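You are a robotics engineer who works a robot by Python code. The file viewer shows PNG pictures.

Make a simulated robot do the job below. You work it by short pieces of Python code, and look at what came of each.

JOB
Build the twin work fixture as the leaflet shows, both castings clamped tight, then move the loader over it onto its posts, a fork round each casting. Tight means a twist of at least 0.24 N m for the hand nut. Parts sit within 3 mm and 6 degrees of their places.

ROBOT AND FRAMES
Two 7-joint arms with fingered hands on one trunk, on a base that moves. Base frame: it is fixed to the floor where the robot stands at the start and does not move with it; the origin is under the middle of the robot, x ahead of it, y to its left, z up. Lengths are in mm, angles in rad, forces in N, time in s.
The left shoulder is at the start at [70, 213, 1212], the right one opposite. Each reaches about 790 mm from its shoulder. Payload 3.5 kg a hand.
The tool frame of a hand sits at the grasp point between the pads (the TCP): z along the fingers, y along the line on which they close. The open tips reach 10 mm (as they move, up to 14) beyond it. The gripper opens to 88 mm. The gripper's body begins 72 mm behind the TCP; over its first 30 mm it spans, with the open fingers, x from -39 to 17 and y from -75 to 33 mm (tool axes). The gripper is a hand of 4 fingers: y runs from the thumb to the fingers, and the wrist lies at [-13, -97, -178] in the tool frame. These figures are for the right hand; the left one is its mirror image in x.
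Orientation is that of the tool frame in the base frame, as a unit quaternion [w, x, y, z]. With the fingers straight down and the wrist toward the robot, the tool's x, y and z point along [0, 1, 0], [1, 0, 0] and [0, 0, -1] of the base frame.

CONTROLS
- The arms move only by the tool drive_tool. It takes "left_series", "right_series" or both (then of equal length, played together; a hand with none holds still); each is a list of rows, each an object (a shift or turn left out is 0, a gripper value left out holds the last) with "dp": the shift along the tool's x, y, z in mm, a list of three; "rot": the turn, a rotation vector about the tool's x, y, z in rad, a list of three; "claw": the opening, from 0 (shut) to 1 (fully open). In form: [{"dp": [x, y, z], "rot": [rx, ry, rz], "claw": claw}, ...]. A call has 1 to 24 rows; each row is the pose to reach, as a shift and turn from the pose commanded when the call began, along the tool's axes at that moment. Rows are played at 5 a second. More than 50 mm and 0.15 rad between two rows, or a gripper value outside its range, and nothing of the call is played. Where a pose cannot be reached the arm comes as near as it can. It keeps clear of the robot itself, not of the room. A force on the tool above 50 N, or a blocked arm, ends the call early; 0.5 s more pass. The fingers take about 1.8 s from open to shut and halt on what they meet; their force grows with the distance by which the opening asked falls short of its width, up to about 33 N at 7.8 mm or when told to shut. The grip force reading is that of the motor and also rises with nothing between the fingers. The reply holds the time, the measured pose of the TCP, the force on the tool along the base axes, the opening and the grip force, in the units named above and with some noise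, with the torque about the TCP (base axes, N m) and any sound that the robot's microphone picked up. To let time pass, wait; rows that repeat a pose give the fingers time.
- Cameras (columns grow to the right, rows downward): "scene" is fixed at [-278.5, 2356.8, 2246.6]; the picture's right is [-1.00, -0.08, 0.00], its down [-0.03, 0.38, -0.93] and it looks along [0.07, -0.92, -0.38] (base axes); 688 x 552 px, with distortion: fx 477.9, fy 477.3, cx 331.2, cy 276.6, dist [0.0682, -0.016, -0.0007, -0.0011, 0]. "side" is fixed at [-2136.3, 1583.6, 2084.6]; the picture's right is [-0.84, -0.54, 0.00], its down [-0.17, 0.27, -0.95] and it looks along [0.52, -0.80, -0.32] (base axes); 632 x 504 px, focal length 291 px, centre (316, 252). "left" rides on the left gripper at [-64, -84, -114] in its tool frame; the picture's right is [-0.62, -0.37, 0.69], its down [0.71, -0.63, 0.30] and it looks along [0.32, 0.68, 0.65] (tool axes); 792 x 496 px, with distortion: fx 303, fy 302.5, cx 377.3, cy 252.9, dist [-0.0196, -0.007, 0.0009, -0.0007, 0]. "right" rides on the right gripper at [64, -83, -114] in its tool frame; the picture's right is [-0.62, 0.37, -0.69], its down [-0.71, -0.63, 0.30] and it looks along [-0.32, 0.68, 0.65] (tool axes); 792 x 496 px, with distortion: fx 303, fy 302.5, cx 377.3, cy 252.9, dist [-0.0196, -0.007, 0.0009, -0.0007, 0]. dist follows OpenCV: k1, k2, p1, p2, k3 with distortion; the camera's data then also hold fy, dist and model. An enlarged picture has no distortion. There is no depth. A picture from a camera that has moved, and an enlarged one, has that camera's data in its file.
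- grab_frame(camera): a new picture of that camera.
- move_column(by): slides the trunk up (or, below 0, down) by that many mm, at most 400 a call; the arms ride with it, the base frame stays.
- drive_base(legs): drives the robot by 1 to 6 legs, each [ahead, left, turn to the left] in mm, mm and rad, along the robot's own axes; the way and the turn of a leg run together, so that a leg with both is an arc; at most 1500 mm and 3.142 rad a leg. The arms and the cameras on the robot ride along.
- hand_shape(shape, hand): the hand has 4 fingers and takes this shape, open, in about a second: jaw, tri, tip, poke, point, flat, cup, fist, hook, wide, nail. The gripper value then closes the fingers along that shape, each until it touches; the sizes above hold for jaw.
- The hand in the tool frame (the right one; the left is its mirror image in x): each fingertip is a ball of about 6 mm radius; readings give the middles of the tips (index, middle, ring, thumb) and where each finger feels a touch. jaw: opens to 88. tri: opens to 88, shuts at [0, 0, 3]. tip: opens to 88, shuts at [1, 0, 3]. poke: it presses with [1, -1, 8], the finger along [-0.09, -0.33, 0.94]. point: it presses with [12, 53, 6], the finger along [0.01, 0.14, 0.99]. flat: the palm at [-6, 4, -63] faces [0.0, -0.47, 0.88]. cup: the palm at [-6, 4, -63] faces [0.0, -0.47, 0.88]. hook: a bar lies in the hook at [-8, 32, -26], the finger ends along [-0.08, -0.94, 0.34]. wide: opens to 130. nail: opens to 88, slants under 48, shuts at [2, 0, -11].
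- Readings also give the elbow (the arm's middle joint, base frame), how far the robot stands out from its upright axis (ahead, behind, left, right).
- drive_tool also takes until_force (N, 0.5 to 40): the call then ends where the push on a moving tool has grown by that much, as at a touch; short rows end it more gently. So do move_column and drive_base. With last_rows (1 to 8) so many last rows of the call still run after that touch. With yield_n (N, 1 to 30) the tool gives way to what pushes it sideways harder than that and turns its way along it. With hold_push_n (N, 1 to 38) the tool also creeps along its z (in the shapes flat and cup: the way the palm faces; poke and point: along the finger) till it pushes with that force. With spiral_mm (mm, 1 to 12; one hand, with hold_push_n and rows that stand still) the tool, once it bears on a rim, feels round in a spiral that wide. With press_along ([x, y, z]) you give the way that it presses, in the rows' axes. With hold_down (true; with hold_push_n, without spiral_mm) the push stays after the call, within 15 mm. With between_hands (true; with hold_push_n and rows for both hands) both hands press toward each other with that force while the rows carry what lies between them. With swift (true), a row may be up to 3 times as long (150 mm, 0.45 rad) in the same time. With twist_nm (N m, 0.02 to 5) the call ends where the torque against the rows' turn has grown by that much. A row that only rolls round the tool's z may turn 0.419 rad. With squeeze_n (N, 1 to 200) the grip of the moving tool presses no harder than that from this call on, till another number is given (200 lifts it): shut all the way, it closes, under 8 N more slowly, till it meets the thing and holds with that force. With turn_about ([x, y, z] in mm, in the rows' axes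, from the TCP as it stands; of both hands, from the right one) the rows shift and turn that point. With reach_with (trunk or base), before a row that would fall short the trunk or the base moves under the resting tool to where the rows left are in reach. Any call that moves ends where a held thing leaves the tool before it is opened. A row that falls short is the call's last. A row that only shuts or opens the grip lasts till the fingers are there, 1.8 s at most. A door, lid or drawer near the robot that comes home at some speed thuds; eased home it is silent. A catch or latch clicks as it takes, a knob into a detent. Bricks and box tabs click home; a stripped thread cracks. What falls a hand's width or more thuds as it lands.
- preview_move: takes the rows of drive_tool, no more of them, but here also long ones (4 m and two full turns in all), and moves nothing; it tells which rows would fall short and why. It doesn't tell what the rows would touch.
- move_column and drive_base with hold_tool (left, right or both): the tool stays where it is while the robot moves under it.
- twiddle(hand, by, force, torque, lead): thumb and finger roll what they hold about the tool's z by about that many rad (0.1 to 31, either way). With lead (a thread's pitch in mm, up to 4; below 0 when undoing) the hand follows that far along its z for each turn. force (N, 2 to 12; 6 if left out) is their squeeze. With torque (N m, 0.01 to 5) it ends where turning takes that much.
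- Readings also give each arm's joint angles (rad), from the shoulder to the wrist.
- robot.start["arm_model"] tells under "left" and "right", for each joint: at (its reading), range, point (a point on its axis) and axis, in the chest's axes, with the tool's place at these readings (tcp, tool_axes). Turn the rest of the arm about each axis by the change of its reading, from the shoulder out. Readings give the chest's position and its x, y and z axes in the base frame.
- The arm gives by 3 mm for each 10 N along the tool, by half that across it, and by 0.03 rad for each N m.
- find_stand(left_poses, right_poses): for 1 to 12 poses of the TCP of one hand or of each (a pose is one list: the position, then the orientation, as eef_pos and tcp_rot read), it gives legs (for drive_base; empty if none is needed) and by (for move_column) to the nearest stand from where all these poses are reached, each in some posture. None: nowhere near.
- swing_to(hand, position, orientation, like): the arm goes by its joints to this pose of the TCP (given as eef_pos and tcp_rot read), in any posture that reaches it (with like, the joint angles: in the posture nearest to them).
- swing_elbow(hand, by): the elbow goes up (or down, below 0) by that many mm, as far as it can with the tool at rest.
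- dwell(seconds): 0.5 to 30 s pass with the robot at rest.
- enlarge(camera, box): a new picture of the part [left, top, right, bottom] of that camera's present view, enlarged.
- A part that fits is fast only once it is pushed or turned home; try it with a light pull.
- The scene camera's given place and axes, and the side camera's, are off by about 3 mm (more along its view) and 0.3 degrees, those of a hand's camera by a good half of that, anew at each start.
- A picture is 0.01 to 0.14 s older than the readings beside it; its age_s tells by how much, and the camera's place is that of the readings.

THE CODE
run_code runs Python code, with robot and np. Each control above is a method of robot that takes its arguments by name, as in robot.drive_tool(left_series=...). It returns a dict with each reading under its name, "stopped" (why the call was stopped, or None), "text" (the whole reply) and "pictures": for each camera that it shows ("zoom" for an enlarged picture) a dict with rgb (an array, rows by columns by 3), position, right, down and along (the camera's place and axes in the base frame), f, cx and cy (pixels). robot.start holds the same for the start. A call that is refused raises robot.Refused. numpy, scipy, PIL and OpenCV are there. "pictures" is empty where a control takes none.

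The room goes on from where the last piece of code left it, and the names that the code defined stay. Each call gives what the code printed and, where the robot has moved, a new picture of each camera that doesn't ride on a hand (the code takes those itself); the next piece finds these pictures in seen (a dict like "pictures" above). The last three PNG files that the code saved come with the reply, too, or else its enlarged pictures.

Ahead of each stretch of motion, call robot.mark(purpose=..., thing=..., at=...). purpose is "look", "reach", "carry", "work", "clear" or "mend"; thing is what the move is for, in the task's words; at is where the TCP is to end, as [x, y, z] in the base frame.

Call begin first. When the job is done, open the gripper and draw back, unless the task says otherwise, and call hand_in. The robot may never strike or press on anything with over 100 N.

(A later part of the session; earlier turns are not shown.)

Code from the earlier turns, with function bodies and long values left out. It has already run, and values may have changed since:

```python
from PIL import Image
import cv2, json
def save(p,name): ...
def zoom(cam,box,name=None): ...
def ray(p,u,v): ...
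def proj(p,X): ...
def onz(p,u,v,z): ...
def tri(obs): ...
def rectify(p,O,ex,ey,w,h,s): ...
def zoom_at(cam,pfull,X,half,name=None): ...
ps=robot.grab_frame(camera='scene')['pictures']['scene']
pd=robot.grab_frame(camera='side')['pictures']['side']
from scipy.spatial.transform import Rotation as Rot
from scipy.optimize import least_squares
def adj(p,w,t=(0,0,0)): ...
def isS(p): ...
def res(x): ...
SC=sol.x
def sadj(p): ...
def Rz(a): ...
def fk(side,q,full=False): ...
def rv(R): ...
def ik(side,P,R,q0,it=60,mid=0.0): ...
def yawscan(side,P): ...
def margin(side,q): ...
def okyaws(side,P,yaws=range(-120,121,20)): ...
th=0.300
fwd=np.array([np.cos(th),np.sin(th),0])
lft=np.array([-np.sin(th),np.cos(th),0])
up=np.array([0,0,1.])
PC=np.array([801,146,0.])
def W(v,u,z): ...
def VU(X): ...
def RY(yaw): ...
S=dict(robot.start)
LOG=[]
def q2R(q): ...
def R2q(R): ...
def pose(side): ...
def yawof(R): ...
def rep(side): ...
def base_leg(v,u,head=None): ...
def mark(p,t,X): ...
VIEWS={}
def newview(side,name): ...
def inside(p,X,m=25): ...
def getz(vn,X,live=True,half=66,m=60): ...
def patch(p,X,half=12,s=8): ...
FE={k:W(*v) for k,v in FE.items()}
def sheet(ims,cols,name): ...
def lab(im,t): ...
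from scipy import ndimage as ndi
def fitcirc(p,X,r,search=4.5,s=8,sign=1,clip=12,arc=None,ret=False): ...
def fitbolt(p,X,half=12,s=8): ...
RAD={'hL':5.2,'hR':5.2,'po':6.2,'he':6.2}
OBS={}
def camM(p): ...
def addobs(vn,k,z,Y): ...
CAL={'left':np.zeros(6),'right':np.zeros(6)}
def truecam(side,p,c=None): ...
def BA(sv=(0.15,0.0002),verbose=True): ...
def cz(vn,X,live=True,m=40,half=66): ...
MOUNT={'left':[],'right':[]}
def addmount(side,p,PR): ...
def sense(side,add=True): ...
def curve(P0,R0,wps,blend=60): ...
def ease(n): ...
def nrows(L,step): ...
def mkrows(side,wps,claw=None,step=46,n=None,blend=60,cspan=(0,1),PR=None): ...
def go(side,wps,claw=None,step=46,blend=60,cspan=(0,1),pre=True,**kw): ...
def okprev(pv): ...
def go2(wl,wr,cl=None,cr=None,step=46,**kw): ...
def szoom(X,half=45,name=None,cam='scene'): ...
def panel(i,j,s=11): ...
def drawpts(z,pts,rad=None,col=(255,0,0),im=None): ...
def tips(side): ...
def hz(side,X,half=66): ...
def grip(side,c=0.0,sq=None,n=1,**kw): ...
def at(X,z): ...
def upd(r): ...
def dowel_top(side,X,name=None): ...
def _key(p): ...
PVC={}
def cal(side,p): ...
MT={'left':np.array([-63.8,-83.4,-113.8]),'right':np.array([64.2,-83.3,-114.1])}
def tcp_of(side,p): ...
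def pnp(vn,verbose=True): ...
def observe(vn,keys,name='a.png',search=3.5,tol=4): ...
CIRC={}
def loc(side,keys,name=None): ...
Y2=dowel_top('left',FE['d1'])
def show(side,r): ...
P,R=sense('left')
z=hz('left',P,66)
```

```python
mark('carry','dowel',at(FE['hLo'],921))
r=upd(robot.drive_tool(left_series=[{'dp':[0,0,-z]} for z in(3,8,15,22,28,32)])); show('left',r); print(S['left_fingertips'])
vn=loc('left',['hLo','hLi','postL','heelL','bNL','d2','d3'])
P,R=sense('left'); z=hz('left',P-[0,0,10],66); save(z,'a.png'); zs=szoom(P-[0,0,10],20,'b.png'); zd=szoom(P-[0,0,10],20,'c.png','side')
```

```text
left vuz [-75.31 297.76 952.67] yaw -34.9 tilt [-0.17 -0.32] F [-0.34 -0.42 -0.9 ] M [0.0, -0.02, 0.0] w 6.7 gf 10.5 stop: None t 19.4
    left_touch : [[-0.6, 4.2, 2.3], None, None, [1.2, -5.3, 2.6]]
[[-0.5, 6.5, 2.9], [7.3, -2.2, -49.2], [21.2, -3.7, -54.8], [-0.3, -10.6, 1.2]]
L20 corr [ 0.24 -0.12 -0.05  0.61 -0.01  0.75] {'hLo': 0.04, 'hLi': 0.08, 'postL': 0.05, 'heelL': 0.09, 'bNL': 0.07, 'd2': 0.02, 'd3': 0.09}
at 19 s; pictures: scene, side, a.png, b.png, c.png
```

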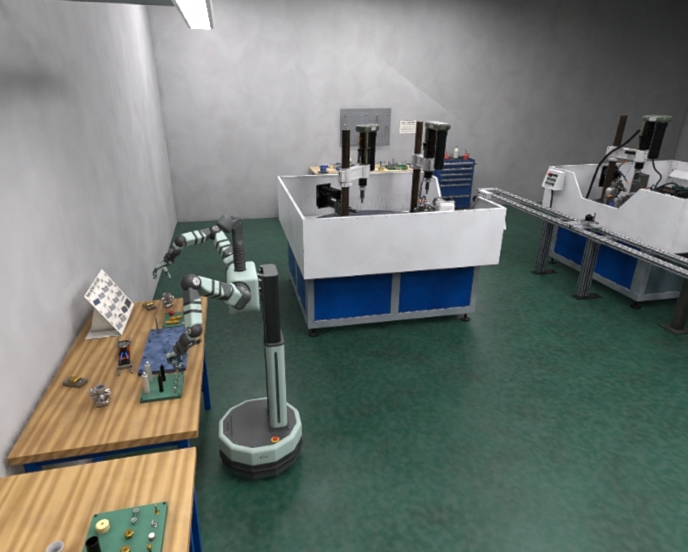

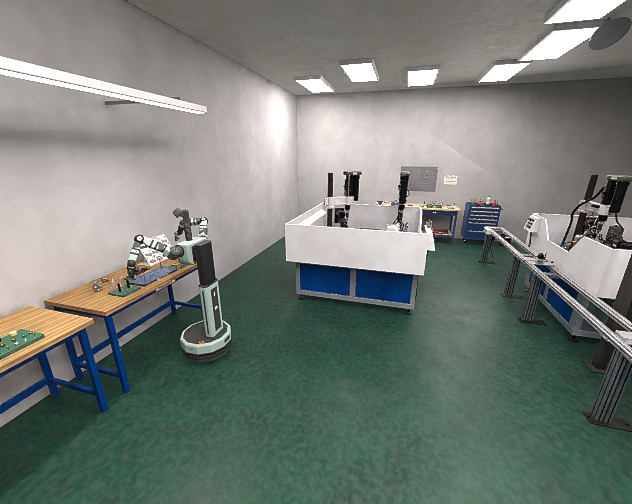

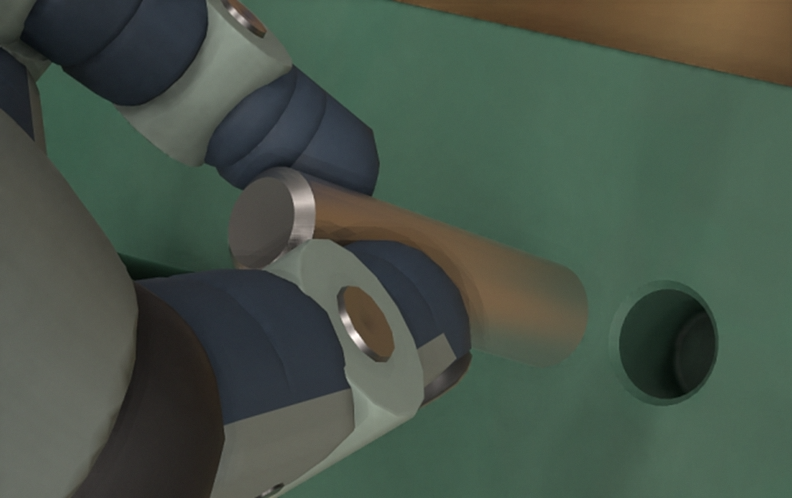

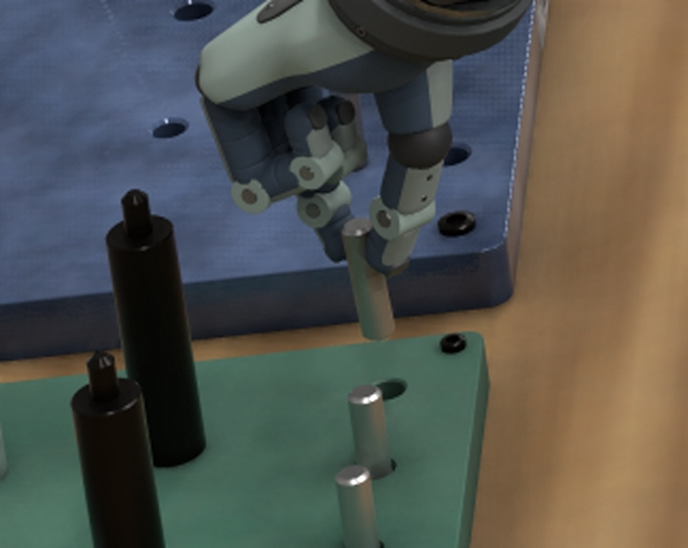

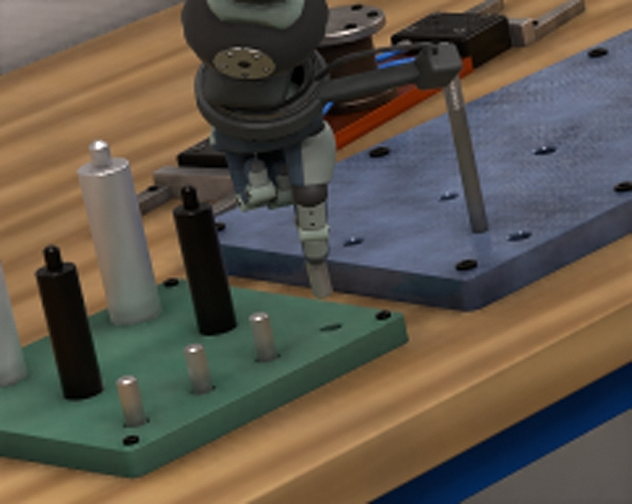

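```python
def perp(a):
    e1=np.cross(a,[1,0.2,0]); e1/=np.linalg.norm(e1); return e1,np.cross(a,e1)
def circ(C,a,r,n=40,rng=None,cam=None):
    if cam is not None:
        e1=cam-C; e1=e1-a*(e1@a); e1/=np.linalg.norm(e1); e2=np.cross(a,e1)   # angle 0 faces the camera
    else: e1,e2=perp(a)
    t=np.linspace(0,2*np.pi,n,endpoint=False) if rng is None else np.radians(np.linspace(rng[0],rng[1],n))
    return C+r*(np.cos(t)[:,None]*e1+np.sin(t)[:,None]*e2), -np.sin(t)[:,None]*e1+np.cos(t)[:,None]*e2
def cyl(C,a,r,s0,s1,cam,n=20):
    e1=cam-C; e1=e1-a*(e1@a); d=np.linalg.norm(e1); e1/=d; e2=np.cross(a,e1); c=r/d; s=np.sqrt(1-c*c); t=np.linspace(s0,s1,n)[:,None]
    return np.vstack([C+r*(c*e1+sg*s*e2)+t*a for sg in(1,-1)]),np.tile(a,(2*n,1))
def seg(A,B,n=14,trim=.08):
    t=np.linspace(trim,1-trim,n)[:,None]; return A+(B-A)*t,np.tile((B-A)/np.linalg.norm(B-A),(n,1))
def cat(*e): return np.vstack([x[0] for x in e]),np.vstack([x[1] for x in e])
def edgefit(model,x0,sig,cams,ranges=(14,8,4,3),free=(),masks=None,name=None,thr=1.2,fsig=30):
    # model(x,cam_position)->(points,tangents); cams in 'free' get their own 2D offset
    n=len(x0); x=np.concatenate([x0,np.zeros(2*len(cams))]); xp=x.copy()
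    sg=np.concatenate([sig]+[[fsig,fsig] if i in free else [1e-3,1e-3] for i in range(len(cams))])
    G=[np.stack([ndi.gaussian_filter(np.sqrt(c['rgb'][...,k].astype(float)+8)*16,1.2) for k in range(3)]) for c in cams]
    def pj(x,i):
        X,Tn=model(x[:n],cams[i]['position']); uv=proj(cams[i],X); t=proj(cams[i],X+Tn*.1)-uv; t/=np.linalg.norm(t,axis=1)[:,None]+1e-12
        return uv+x[n+2*i:n+2*i+2],np.stack([-t[:,1],t[:,0]],1)
    for rg in ranges:
        M=[]
        for i,c in enumerate(cams):
            uv,nr=pj(x,i); s=np.arange(-rg-1,rg+1.01,.5); q=uv[:,None]+s[None,:,None]*nr[:,None]
            pr=np.stack([ndi.map_coordinates(g,[q[...,1],q[...,0]],order=1,mode='nearest') for g in G[i]],-1)
            g=np.linalg.norm(pr[:,4:]-pr[:,:-4],axis=-1)/2; s2=s[2:-2]
            pk=np.zeros_like(g,bool); pk[:,1:-1]=(g[:,1:-1]>=g[:,2:])&(g[:,1:-1]>=g[:,:-2])
            w=np.where(pk,np.minimum(g,8*thr)**.7*np.exp(-.5*(s2/rg/.8)**2),0); j=w.argmax(1); ar=np.arange(len(j))
            ok=(g[ar,j]>thr)&pk[ar,j]&(uv[:,0]>4)&(uv[:,1]>4)&(uv[:,0]<c['rgb'].shape[1]-4)&(uv[:,1]<c['rgb'].shape[0]-4)
            if masks and masks[i] is not None:
                ok&=~masks[i][np.clip(uv[:,1].astype(int),0,masks[i].shape[0]-1),np.clip(uv[:,0].astype(int),0,masks[i].shape[1]-1)]
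            M.append((uv+s2[j][:,None]*nr,nr,ok))
        def res(x):
            out=[]
            for i,(q,nr,ok) in enumerate(M):
                e=((pj(x,i)[0]-q)*nr).sum(1)[ok]/max(1.0,rg/4); out.append(np.sign(e)*np.sqrt(np.log1p(e*e)))
            return np.concatenate(out+[(x-xp)/sg])
        so=least_squares(res,x,x_scale=sg); x=so.x
    sd=np.sqrt(np.diag(np.linalg.inv(so.jac.T@so.jac)))[:n]; ims=[]
    for i,c in enumerate(cams):
        im=np.ascontiguousarray(c['rgb']).astype(np.uint8).copy(); uv,nr=pj(x,i); q,_,ok=M[i]; good=ok&(np.abs(((uv-q)*nr).sum(1))<1.5)
        for u,g in zip(uv,good): cv2.circle(im,(int(round(u[0])),int(round(u[1]))),1,(0,255,0) if g else (255,0,0),-1)
        ims.append(im)
    if name: sheet(ims,2 if len(ims)>1 else 1,name)
    edgefit.off=x[n:].reshape(-1,2)
    return x[:n],sd
def fingermask(side,z,r=7.0):
    # distal links, roughly: from the tips back up into the hand
    P,R=sense(side); m=np.zeros(z['rgb'].shape[:2],np.uint8); t=np.array(S[side+'_fingertips'])[3]
    for s in np.linspace(0,45,20):
        X=P+R@(t+np.array([0,-.35,-.94])*s); u,v=proj(z,X)[0]
        cv2.circle(m,(int(u),int(v)),int((r+min(2,s/6))*z['f']/((X-z['position'])@z['along'])),1,-1)
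    return m>0
def dowel_model(P,R):
    def m(x,cam):
        C=P+R@x[:3]; a=R@np.array([x[3],x[4],1]); a/=np.linalg.norm(a)
        return cat(circ(C,a,3.8,30),circ(C+a*1.2,a,5,14,(-80,80),cam),cyl(C,a,5,2,x[5]-2,cam,22),circ(C+a*(x[5]-1.2),a,5,16,(-80,80),cam))
    return m
P,R=sense('left')
# coarse start from picked pixels
top=onz(z,265,220,P[2]+5.8); bot=onz(z,540,310,P[2]+5.8-38); print(R.T@(top-P),R.T@(bot-P))
t0=R.T@(top-P); d=R.T@(bot-top)
def shifted(c,X,uv):
    q=dict(c); o=np.array(uv)-proj(c,X)[0]; q['cx']=c['cx']+o[0]; q['cy']=c['cy']+o[1]; return q
zs2=shifted(zs,top,(356,227)); zd2=shifted(zd,bot,(322,292))
x,sd=edgefit(dowel_model(P,R),np.array([*t0,d[0]/d[2],d[1]/d[2],39]),np.array([2,2,.7,.1,.1,3]),[z,zs2,zd2],free=(1,2),masks=[fingermask('left',z),None,None],name='a.png',ranges=(8,5,3,3))
print(x,sd,np.degrees(x[3:5]),edgefit.off)
```

```text
[ 1.16  0.53 -5.81] [ 0.99 -1.51 32.19]
[ 1.43  0.46 -6.18 -0.01 -0.06 40.08] [0.16 0.24 0.3  0.   0.   0.12] [-0.55 -3.44] [[-0.   -0.  ]
 [ 0.94 -2.82]
 [ 1.17  2.52]]
at 19 s; pictures: a.png
```

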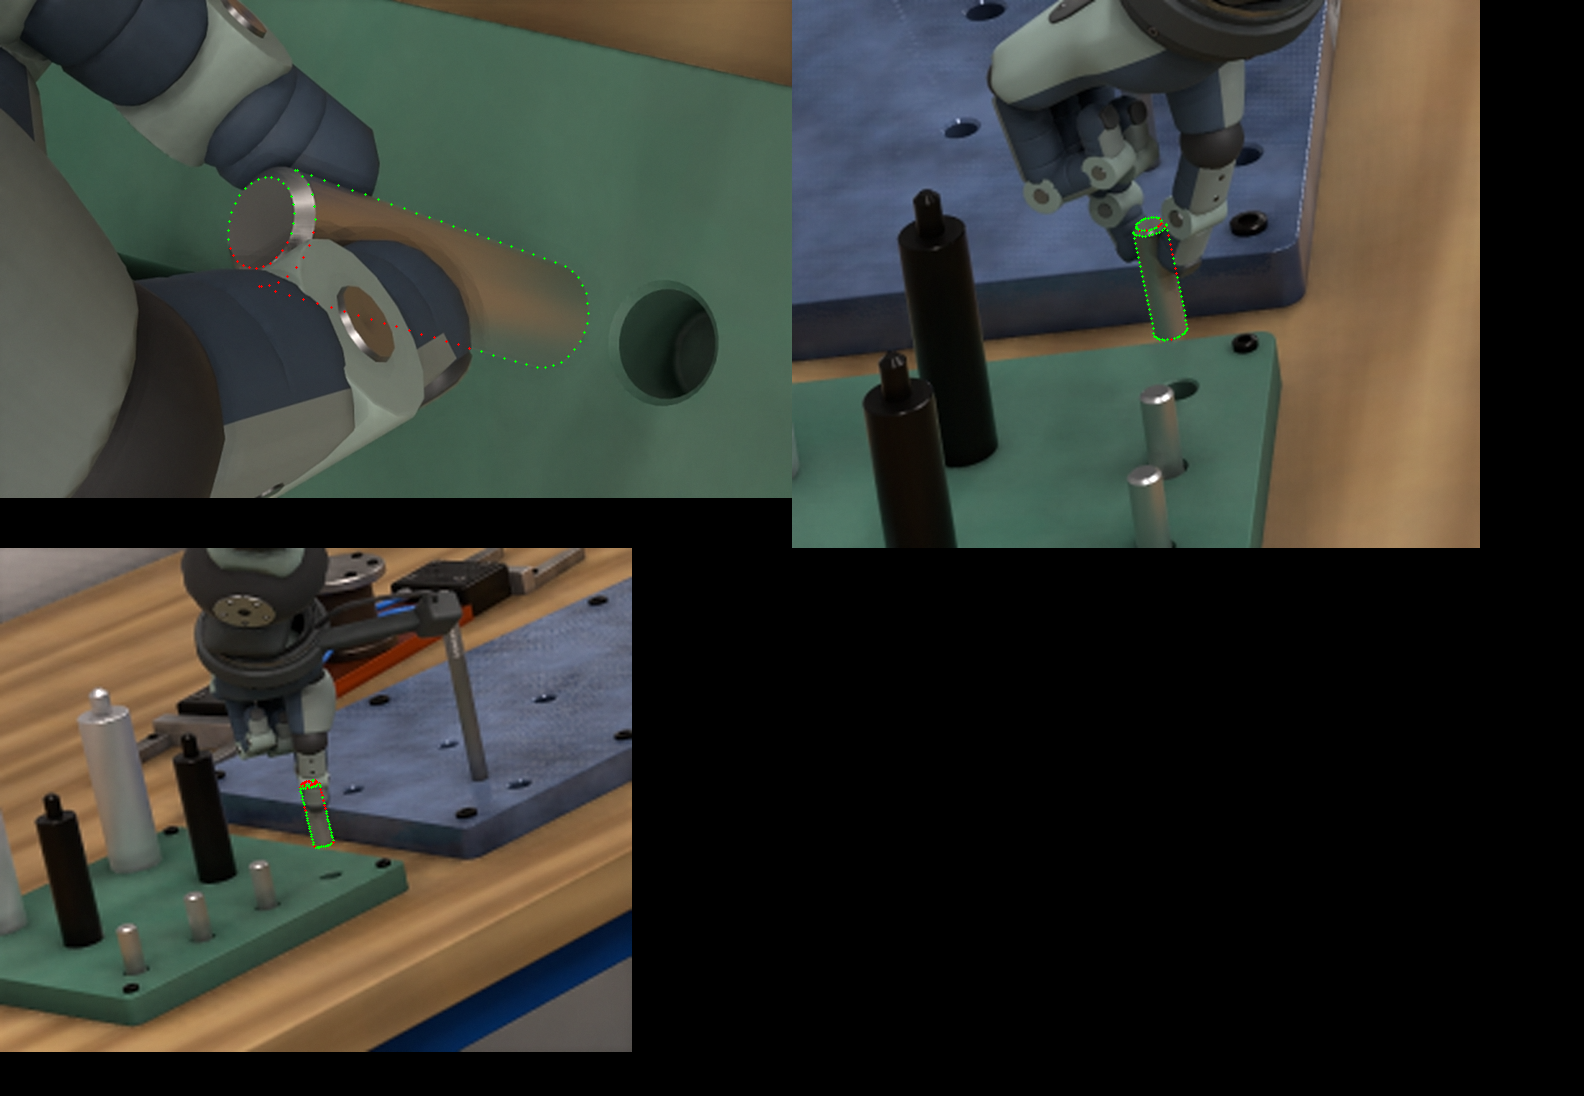

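```python
ZP=FE['hLo'][2]+1.2
def align(R,a_tool):
    a=R@a_tool; a=a/np.linalg.norm(a); v=np.cross(a,[0,0,-1.]); s=np.linalg.norm(v)
    return (Rot.from_rotvec(v/s*np.arcsin(s)).as_matrix() if s>1e-9 else np.eye(3))@R
def held_from(x,L):
    a=np.array([x[3],x[4],1]); a/=np.linalg.norm(a); return dict(a=a,top=x[:3].copy(),bot=x[:3]+L*a,x=x.copy())
H=held_from(x,40)
def place_pose(H,X,yaw):
    R=align(RY(yaw),H['a']); return np.array(X)-R@H['bot'],R
Pt,Rt=place_pose(H,at(FE['hLo'],ZP+5),-35)
r=go('left',[(at(Pt,958),Rt,20),(Pt,Rt)],step=30)
vn=loc('left',['postL','heelL','bNL','bNl','bFl','hLi'],'b.png')
def refit_dowel(H,name='a.png',ranges=(6,4,3)):
    P,R=sense('left'); z=hz('left',P+R@(H['top']+H['bot'])/2,66); zs=szoom(P-[0,0,10],20)
    x,sd=edgefit(dowel_model(P,R),np.array([*H['x'][:5],40]),np.array([1,1,.5,.04,.04,.1]),[z,zs],free=(1,),masks=[fingermask('left',z),None],name=name,ranges=ranges)
    Hn=held_from(x,40); print('held',x[:3],np.degrees(x[3:5]),'bot world',VU(P+R@Hn['bot']),'axis',np.degrees(VU(R@Hn['a']+PC)[:2]),edgefit.off[1]); return Hn
H=refit_dowel(H); print('hole',VU(FE['hLo']))
```

```text
left vuz [  1.46 202.17 939.44] yaw -35.0 tilt [ 3.08 -1.14] F [-0.79 -0.18 -0.2 ] M [-0.03, 0.01, 0.02] w 6.7 gf 9.8 stop: None t 21.2
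    left_touch : [[-0.5, 4.0, 3.0], None, None, [1.1, -4.7, 1.4]]
L21 corr [ 0.13 -0.36  0.   -1.21  0.1   0.44] {'postL': 0.04, 'heelL': 0.07, 'bNL': 0.03, 'bNl': 0.01, 'bFl': 0.0}
held [ 1.41  0.28 -6.39] [-0.74 -3.61] bot world [  3.09 203.92 906.47] axis [-0.27  0.31] [0.14 0.01]
hole [  4.5  202.98 901.08]
at 21 s; pictures: scene, side, b.png, a.png
```

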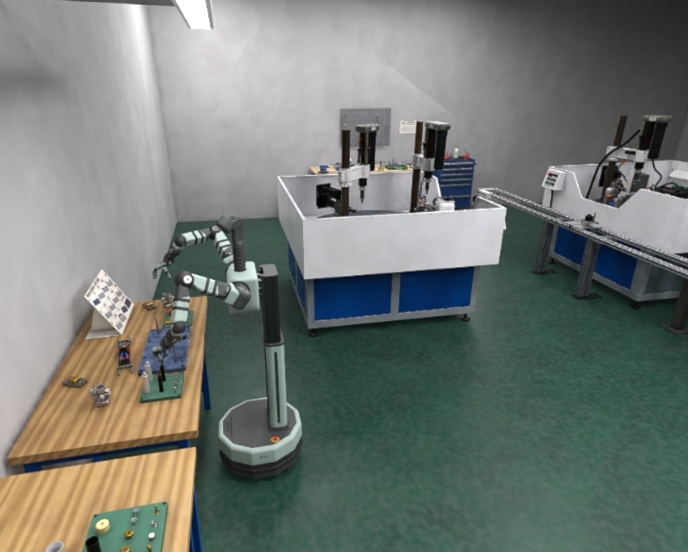

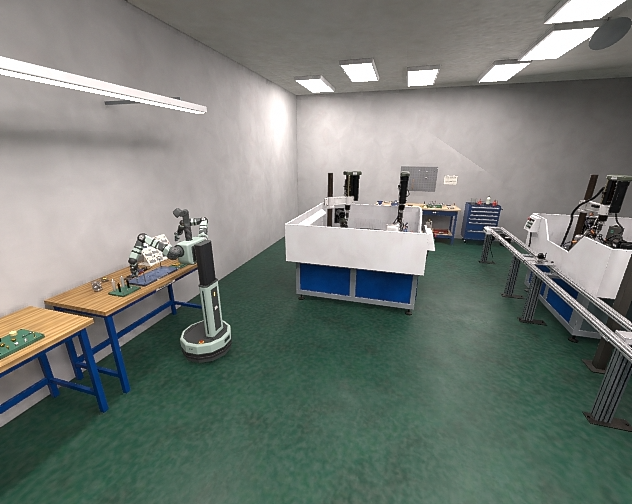

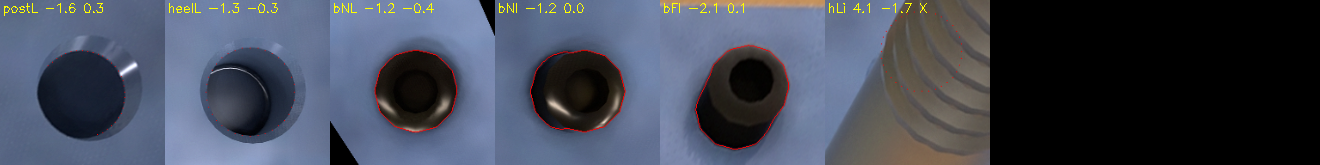

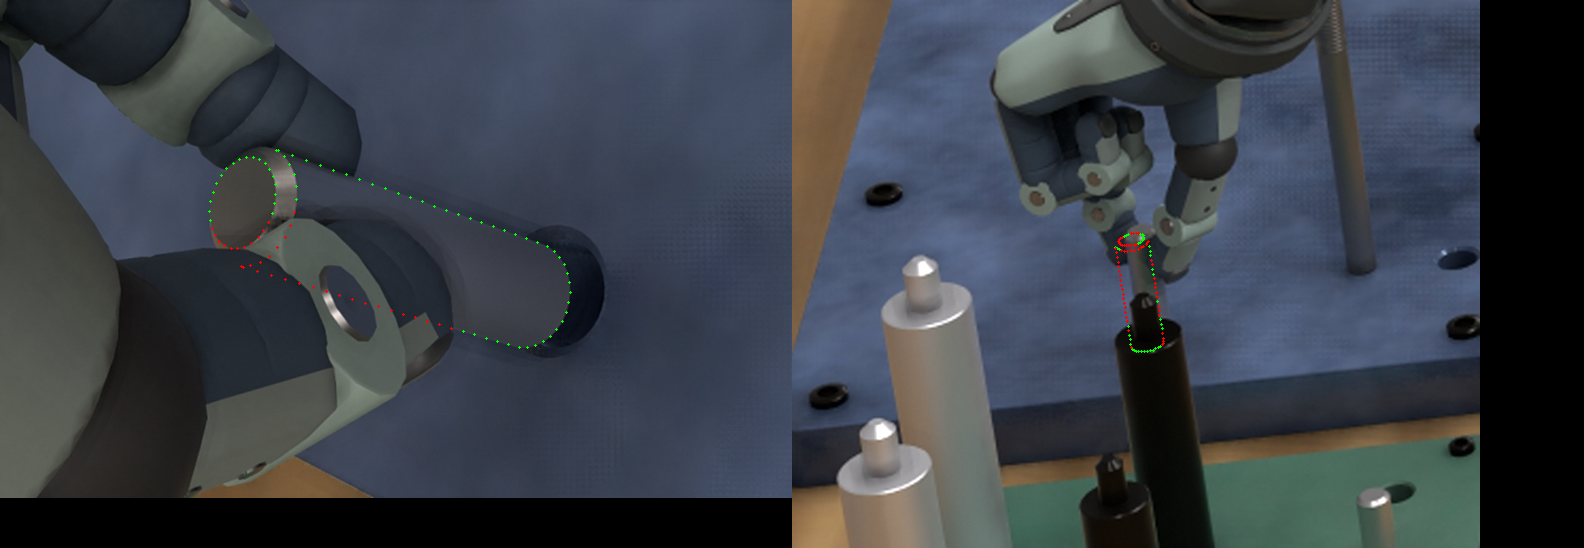

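```python
def line(side,ds,claw=None,rots=None,**kw):
    # ds: world shifts from the present pose
    P,R=sense(side); rows=[{'dp':[float(v) for v in R.T@np.array(d,float)]} for d in ds]
    if rots is not None:
        for row,w in zip(rows,rots): row['rot']=[float(v) for v in R.T@np.array(w,float)]
    if claw is not None:
        for row,c in zip(rows,claw if np.ndim(claw) else [claw]*len(rows)):
            if c is not None: row['claw']=float(c)
    r=upd(robot.drive_tool(**{side+'_series':rows},**kw)); show(side,r); return r
P,R=sense('left'); b=P+R@H['bot']; d=at(FE['hLo']-b,0); print(d)
r=line('left',[d+[0,0,-z] for z in(1.5,4,7,11,15,19,22,25)],until_force=5)
print(S['left_fingertips'])
vn=loc('left',['postL','heelL','bNL','bNl','bFl'])
P,R=sense('left'); print('bottom',VU(P+R@H['bot']),'top',VU(P+R@H['top']))
z=hz('left',P,66); save(z,'a.png'); Y=dowel_top('left',P+R@H['top'])
_=szoom(P,20,'b.png','side')
```

```text
[ 1.62 -0.49  0.  ]
left vuz [  4.31 200.85 919.45] yaw -35.0 tilt [ 3.09 -1.14] F [-0.1   0.35  1.1 ] M [-0.02, 0.02, -0.01] w 5.8 gf 9.8 stop: stopped in row 8 (left hand): the force on the tool changed by as much as was asked; the commanded pose now lies on the row's line, as far along as the tool got t 23.6
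    left_touch : [[0.3, 3.6, 3.1], None, None, [-0.3, -5.6, 1.9]]
    stopped in row 8 (left hand) : the force on the tool changed by as much as was asked; the commanded pose now lies on the row's line, as far along as the tool got
[[-0.5, 6.5, 2.9], [7.3, -2.2, -49.2], [21.2, -3.7, -54.8], [-0.3, -10.6, 1.2]]
L22 corr [ 0.17 -0.09  0.11 -0.02  0.35  0.1 ] {'postL': 0.04, 'heelL': 0.06, 'bNL': 0.03, 'bNl': 0.03}
bottom [  4.88 202.5  885.72] top [  5.07 202.27 925.72]
dowel top [  5.19 202.17 925.72] r 3.78 sc 10.0
at 24 s; pictures: scene, side, a.png, b.png
```

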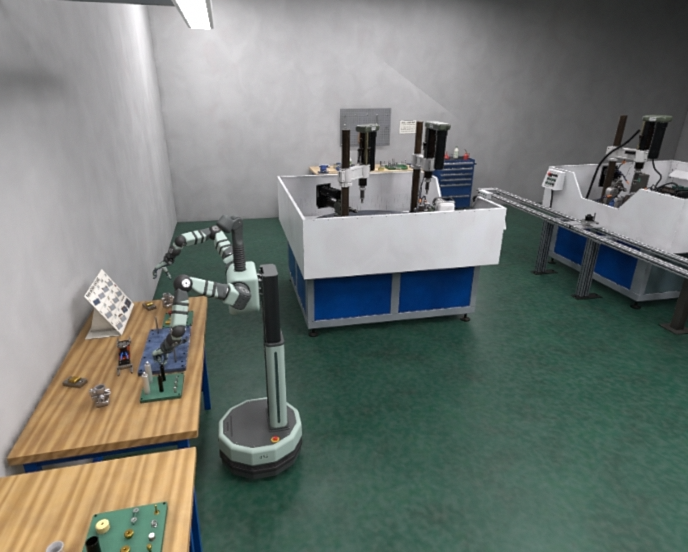

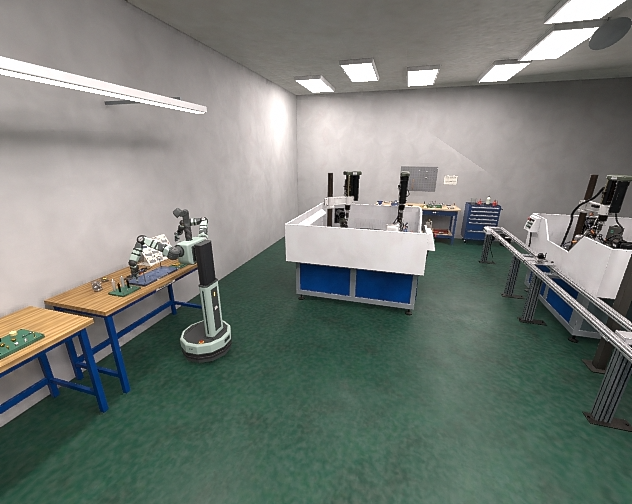

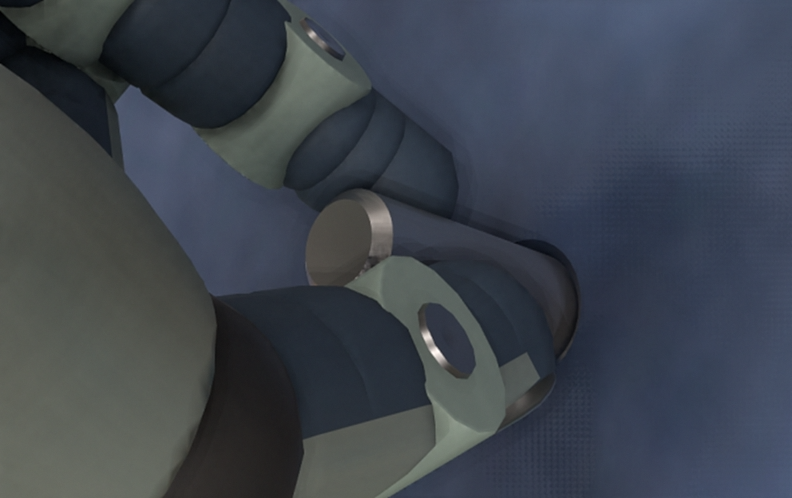

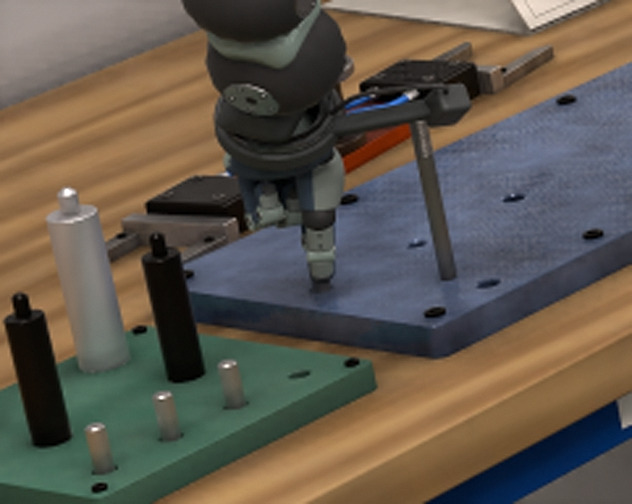

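```python
ims=[]
for vn,k,r_ in[('L1','hLo',5.2),('L1','hLi',5.2),('R1','hLi',5.2),('L1','heelL',6.2),('R1','postL',6.2),('R1','postR',6.2)]:
    z=cz(vn,FE[k],live=False); im=np.ascontiguousarray(cv2.convertScaleAbs(z['rgb'],alpha=1.8)); c=proj(z,FE[k])[0].astype(int)
    im=cv2.resize(im[c[1]-50:c[1]+50,c[0]-50:c[0]+50],None,fx=4,fy=4,interpolation=cv2.INTER_CUBIC)
    for dep,col in((12,(255,0,0)),(16,(0,255,0)),(20,(0,128,255))):
        for u in proj(z,circ(at(FE[k],ZP-dep),up,r_,40)[0]): cv2.circle(im,tuple(((u-c+50.5)*4).astype(int).tolist()),1,col,-1)
    ims.append(lab(im,vn+k))
sheet(ims,3,'a.png')
# fixed cameras: offsets from bolts
def fixcal(cam,base):
    pr_=[]
    for k in['bNL','bFL','bNl','bFl','bNr','bFr','bNR','bFR']:
        z=zoom_at(cam,base,FE[k],20); za=adj(z,*FIX[cam]); u,v=proj(za,FE[k])[0]; g=ndi.gaussian_filter(z['rgb'][...,2].astype(float),2)
        w=28; sub=g[int(v)-w:int(v)+w,int(u)-w:int(u)+w]; m=sub<np.median(sub)*.5; l,n=ndi.label(m)
        if n==0: continue
        j=1+np.argmax(ndi.sum(m,l,range(1,n+1))); mm=ndi.binary_fill_holes(l==j); cy,cx=ndi.center_of_mass(mm)
        if mm[0].any() or mm[-1].any() or mm[:,0].any() or mm[:,-1].any(): continue
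        pr_.append((FE[k],z,int(u)-w+cx,int(v)-w+cy,k))
    def res(x): return np.concatenate([(proj(adj(z,x[:3],x[3:]),X)[0]-[u,v])/z['f']*2700/.3 for X,z,u,v,k in pr_]+[x[3:]/3,x[:3]/0.005])
    so=least_squares(res,np.concatenate(FIX[cam]),x_scale=[1e-3]*3+[1]*3,loss='soft_l1'); FIX[cam]=(so.x[:3],so.x[3:]); print(cam,[p[-1] for p in pr_],so.x*([1000]*3+[1]*3),res(so.x)[:-6]*.3)
FIX={'scene':(SC[:3],SC[3:]),'side':(np.zeros(3),np.zeros(3))}
fixcal('scene',ps); fixcal('side',pd)
def szoom(X,half=45,name=None,cam='scene'):
    z=zoom_at(cam,adj(ps if cam=='scene' else pd,*FIX[cam]),X,half,name); return adj(z,*FIX[cam])
```

```text
scene ['bNl', 'bFl', 'bNr', 'bFr', 'bNR', 'bFR'] [-2.95  1.02  1.08  2.09 -1.66  0.82] [-0.13 -0.15 -0.01 -0.   -0.01 -0.05  0.07  0.07 -0.02  0.05  0.08  0.06]
side ['bNL', 'bNl', 'bNr', 'bFr', 'bNR', 'bFR'] [-1.02  1.26 -0.19 -0.29  0.54  1.86] [-0.19  0.02 -0.03 -0.16  0.13 -0.07  0.19  0.18  0.22 -0.1  -0.48  0.13]
at 24 s; pictures: a.png
```

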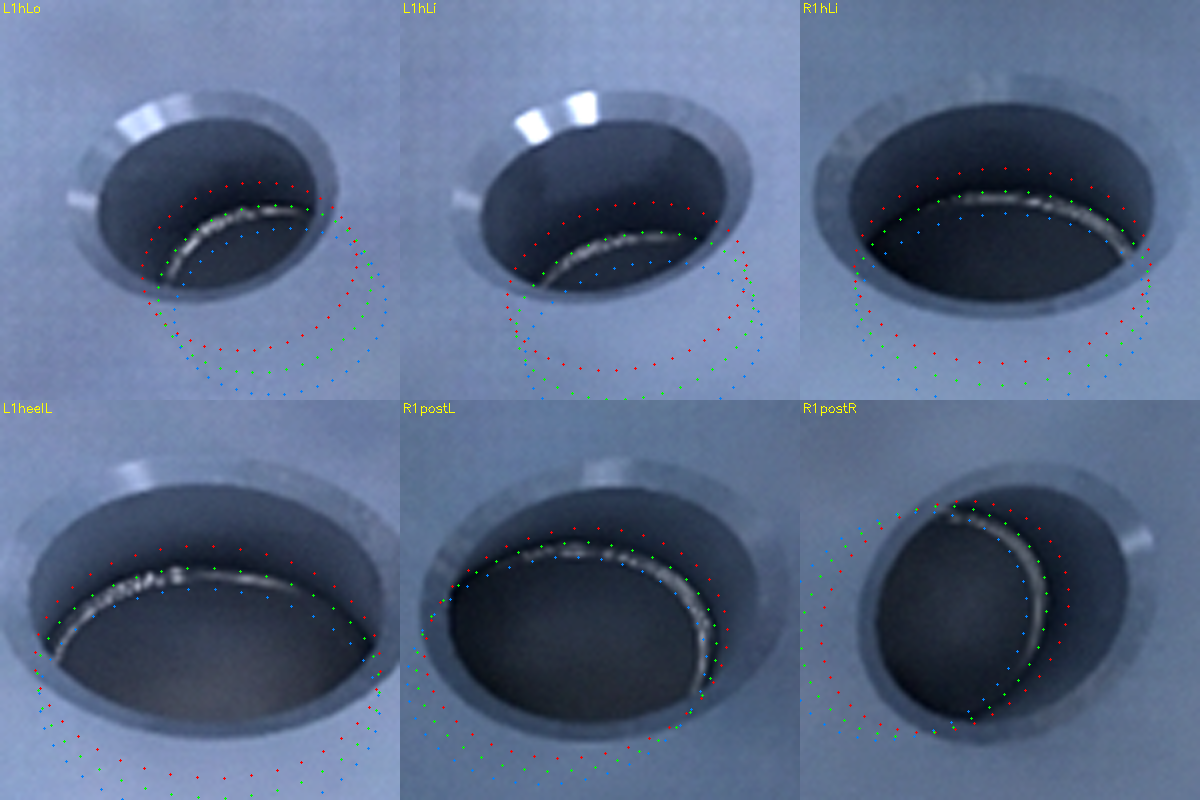

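```python
def chain(pts,n=4):
    out=[]
    for a,b in zip(pts[:-1],pts[1:]): out+=[np.array(a,float)+(np.array(b,float)-np.array(a,float))*t for t in np.linspace(0,1,n)]
    return out
def handmodel(side,w,shape='tip'):
    h=w/2+5.5; sp=[]
    def fing(x,xk): return chain([(x,h,2.5,6),(x,h+max(3,13-h*.18),-12,8),(xk,22+h*.58,-33,8.5),(xk,33,-62,10)])
    def curl(x): return chain([(x-2,-4,-48,6),(x-2,6,-30,8),(x,31,-28,8.5),(x,31,-60,10)])
    sp+=fing({'tip':0,'nail':0,'tri':-7}.get(shape,-5),-6)
    sp+=curl(9) if shape in('tip','nail') else fing(8,9)
    sp+=curl(24) if shape in('tip','nail','tri') else fing(23,24)
    sp+=chain([(0,-h,2,6.5),(0,-h-max(0,9-h*.2),-15,9),(0,-25-h*.2,-48,10),(0,-30,-80,14)])
    for x in(-4,10,25): sp+=chain([(x,30,-65,12),(x,0,-86,13),(x*.8+3,-35,-105,17)],5)
    ax=np.array([0,.605,.796]); e2=np.array([0,.796,-.605])
    for t in np.linspace(0,2*np.pi,14,endpoint=False): sp.append(np.array([*(np.array([13,-55,-122])+31*(np.cos(t)*np.array([1,0,0])+np.sin(t)*e2)),12]))
    sp+=chain([(13,-66,-137,30),(13,-97,-178,40)],3)
    sp+=chain([(-20,-70,-140,10),(-68,-93,-123,17)],5)
    sp=np.array(sp)
    if side=='right': sp[:,0]*=-1
    return sp
def drawhand(z,side,shape):
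    P,R=sense(side); im=np.ascontiguousarray(z['rgb']).copy()
    for s in handmodel(side,S[side+'_grip_width'],shape):
        X=P+R@s[:3]; u,v=proj(z,X)[0]; cv2.circle(im,(int(u),int(v)),int(s[3]*z['f']/((X-z['position'])@z['along'])),(255,255,0),1)
    return im
P,R=sense('left')
sheet([drawhand(szoom(P+[-20,0,80],32),'left','tip'),drawhand(szoom(P+[-20,0,80],20,cam='side'),'left','tip')],2,'a.png')
```

```text
at 24 s; pictures: a.png
```

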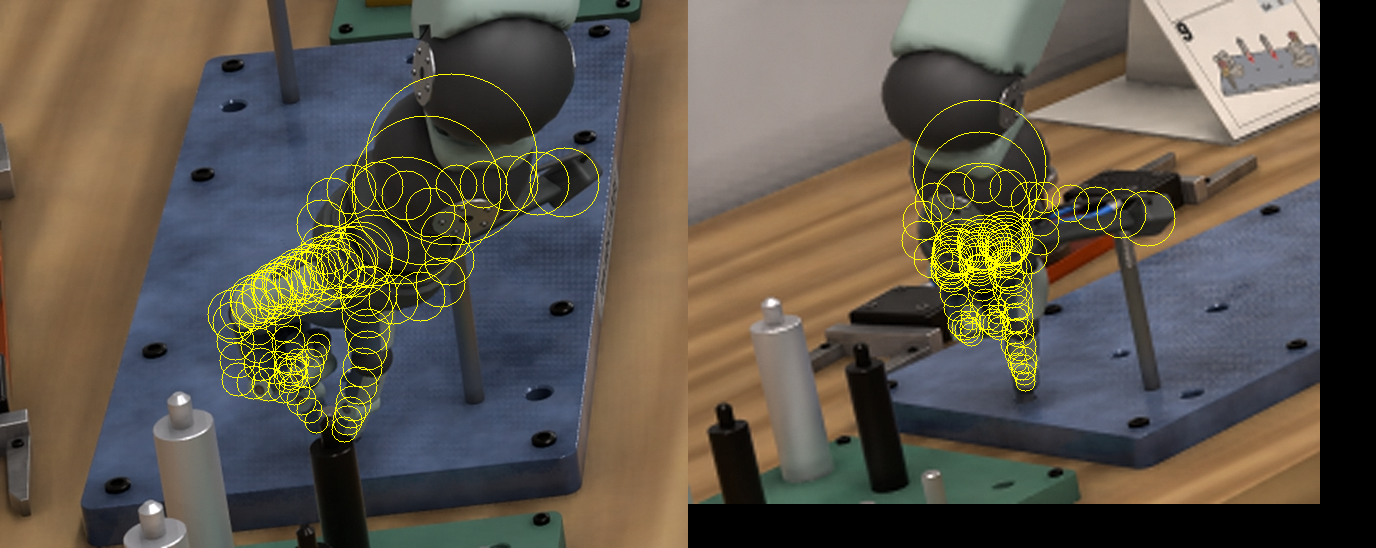

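```python
_hm=handmodel
def handmodel(side,w,shape='tip'):
    h=w/2+5.5; sp=_hm('left',w,shape); ex_=np.array(chain([(0,-h,2,6.5),(-4,-h-max(0,9-h*.2),-15,9.5),(-8,-25-h*.2,-48,11),(-5,-30,-80,15)])); sp=np.vstack([sp,ex_])
    if side=='right': sp[:,0]*=-1
    return sp
OB={}  # name -> ('cyl',centre xy,r,z0,z1) or ('box',centre,yaw,half sizes)
def ocyl(n,X,r,z1,z0=860): OB[n]=('cyl',np.array(X,float)[:2],r,z0,z1)
def obox(n,X,yaw,hs): OB[n]=('box',np.array(X,float),Rz(th+np.radians(yaw)),np.array(hs,float))
def dist(o,X):
    if o[0]=='cyl':
        a=np.linalg.norm(X[:,:2]-o[1],axis=1)-o[2]; b=np.maximum(X[:,2]-o[4],o[3]-X[:,2]); q=np.stack([a,b],1)
    else: q=np.abs((X-o[1])@o[2])-o[3]
    return np.linalg.norm(np.maximum(q,0),axis=1)+np.minimum(q.max(1),0)
def clearance(side,wps,w,shape,held=None,PR=None,skip=(),blend=60,lim=15,w1=None):
    P0,R0=sense(side) if PR is None else PR; pts,s=curve(P0,R0,wps,blend); best={}
    for d in np.linspace(0,s[-1],int(s[-1]/5)+2):
        q=np.array([np.interp(d,s,pts[:,i]) for i in range(6)]); R=Rot.from_rotvec(q[3:]/300).as_matrix()@R0
        sp=handmodel(side,w if w1 is None else w+(w1-w)*d/s[-1],shape); nh=len(sp)
        if held is not None: sp=np.vstack([sp,held])
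        X=q[:3]+sp[:,:3]@R.T
        for n,o in OB.items():
            if n in skip: continue
            c=dist(o,X)-sp[:,3]; j=c.argmin()
            if c[j]<best.get(n,(lim,))[0]: best[n]=(round(float(c[j]),1),'%.0f%%'%(100*d/s[-1]),'held' if j>=nh else np.round(sp[j,:3]).astype(int).tolist())
    print('clearance',best); return min([b[0] for b in best.values()]+[lim])
FE['studR']=at(FE['heelR']+(FE['heelL']-FE['heelR'])*0+ (at(FE['heelL'],0)-at(FE['studL'],0)),FE['studL'][2]); print(VU(FE['studR']))
ocyl('studL',FE['studL'],5,1010); ocyl('studR',FE['studR'],5,1010)
zt=cz('L1',W(15,360,990),live=False,m=10)
TR={}
for n,(v,u,zz) in dict(heel1=(-15,319,990),heel2=(-14,407,990),post1=(45,318,1012),post2=(46,406,1012)).items():
    TR[n]=W(v,u,zz); ocyl(n,TR[n],10.5 if n[0]=='h' else 12.5,zz)
for k in('d1','d2','d3','d4'): ocyl(k,FE[k],5,927)
ocyl('d1',FE['hLo'],5,926.5)
obox('plate',W(2.6,-.9,890),-.55,(110,228,12.3)); obox('trayL',W(-14,364,888),-.55,(90,96,10.5)); obox('bench',W(155,0,850),-.55,(350,700,28))
obox('loader',W(215,5,892),-10,(32,200,14)); ocyl('flange',W(215,5,0),30,945)
Image.fromarray(drawpts(szoom(W(15,360,990),30),list(TR.values()))).save('b.png')
P,R=sense('left')
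wps=[(at(P,955),R,15),(W(-70,285,960),RY(-50),40),(at(FE['d2'],958),RY(-60),15),(at(FE['d2'],940),RY(-60))]
c=clearance('left',wps,24,'tip'); assert c>3
mark('clear','dowel',at(P,955))
r=grip('left',.27)
mark('reach','dowel',FE['d2']-[0,0,6])
r=go('left',wps,step=35)
vn=loc('left',['hLi','postL','heelL','bNL','bNl','d3','d4'],'a.png')
Y=dowel_top('left',FE['d2']); save(VIEWS[vn]['full'],'c.png')
```

```text
[  62.79 -169.11 1009.19]
clearance {'d1': (5.0, '5%', [0, -18, 2]), 'plate': (7.5, '0%', [0, -18, 2]), 'heel1': (4.1, '86%', [24, 31, -28]), 'd2': (10.2, '100%', [0, -18, 2])}
left vuz [  4.72 200.06 918.92] yaw -35.1 tilt [ 3.17 -1.11] F [-0.08 -0.6   0.1 ] M [0.03, -0.01, 0.0] w 24.6 gf 0.0 stop: None t 25.3
    left_mean force : [-0.18, 0.06, 0.37]
[[-0.2, 18.8, 2.9], [7.8, -3.4, -40.5], [20.7, -6.3, -47.4], [-0.2, -19.2, 1.5]]
left vuz [-77.57 343.62 939.11] yaw -60.1 tilt [ 0.08 -0.12] F [0.59 0.55 0.8 ] M [0.02, -0.01, 0.01] w 24.7 gf 0.1 stop: None t 27.5
L23 corr [ 0.27  0.46  1.06 -0.06  0.58 -0.26] {'hLi': 0.14, 'heelL': 0.06, 'bNL': 0.09, 'bNl': 0.03, 'd3': 0.06}
dowel top [-76.24 342.76 926.32] r 3.78 sc 9.1
at 28 s; pictures: scene, side, b.png, a.png, c.png
```

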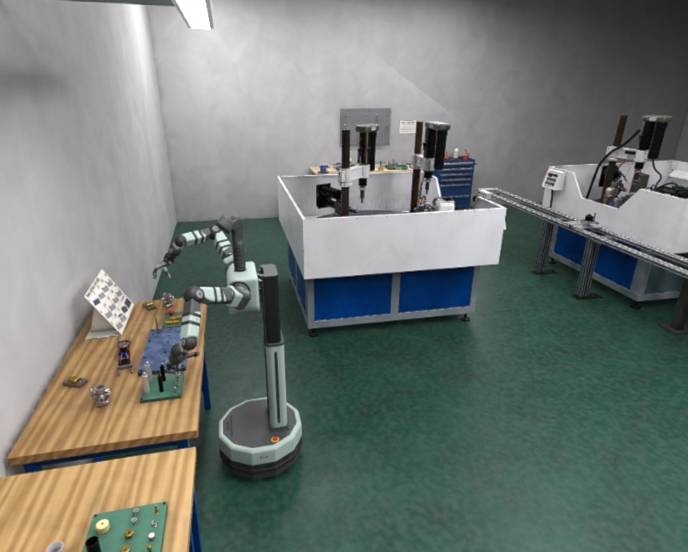

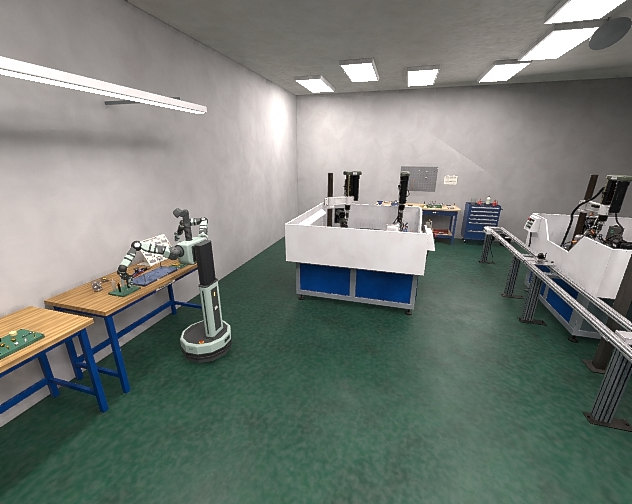

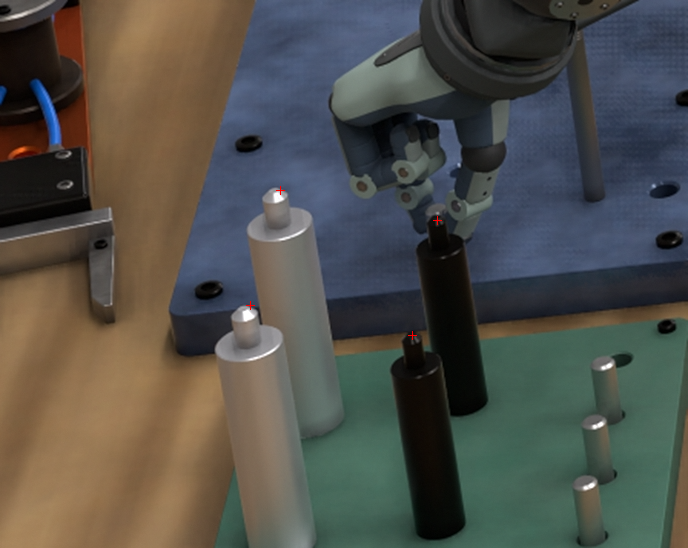

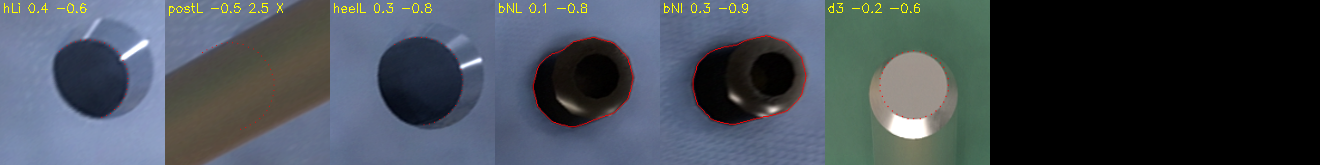

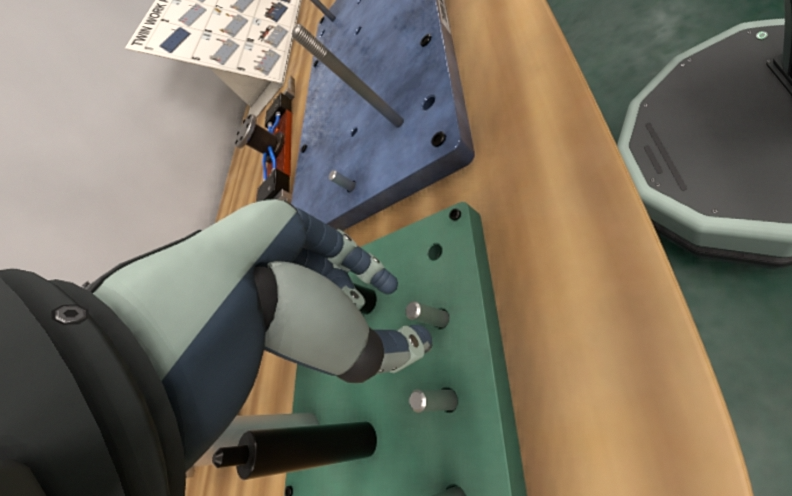

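```python
DH=np.array(chain([(0,0,-4,5),(0,0,31,5)],8))
def pick(side,X,R,sq,c=0.0,step=15,**kw):
    rows=mkrows(side,[(X,R)],step=step); last=dict(rows[-1]); last['claw']=c
    r=upd(robot.drive_tool(**{side+'_series':rows+[last]},squeeze_n=sq,**kw)); show(side,r); return r
def held_ok(side,w0,w1):
    t=S.get(side+'_touch'); return t is not None and t[3] is not None and any(x is not None for x in t[:3]) and w0<S[side+'_grip_width']<w1
R=RY(-60); X=Y-R@np.array([0.4,-0.3,-6.5])
r=pick('left',X,R,10)
assert held_ok('left',4,10)
P,R=sense('left')
H0=held_from(np.array([.8,0,-6.3,0,-.02]),40)
Pt,Rt=place_pose(H0,at(FE['hLi'],ZP+6),-85)
wps=[(at(P,966),R,12),(W(-72,280,972),RY(-70),40),(W(6,195,972),RY(-82),30),(at(Pt,968),Rt,15),(Pt,Rt)]
c=clearance('left',wps,7,'tip',DH,skip=('d2','trayL')); print(len(mkrows('left',wps,step=28)))
```

```text
left vuz [-76.28 342.64 919.03] yaw -60.1 tilt [ 0.09 -0.1 ] F [ 0.55 -0.59  0.1 ] M [-0.03, -0.02, -0.03] w 7.1 gf 4.4 stop: None t 29.8
    left_touch : [[-0.1, 3.9, 2.6], None, None, [1.1, -5.8, 2.2]]
clearance {'heel1': (4.3, '2%', [25, 30, -65]), 'bench': (5.0, '0%', 'held'), 'd1': (9.4, '70%', 'held'), 'plate': (3.7, '100%', 'held')}
13
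at 30 s; pictures: scene, side
```

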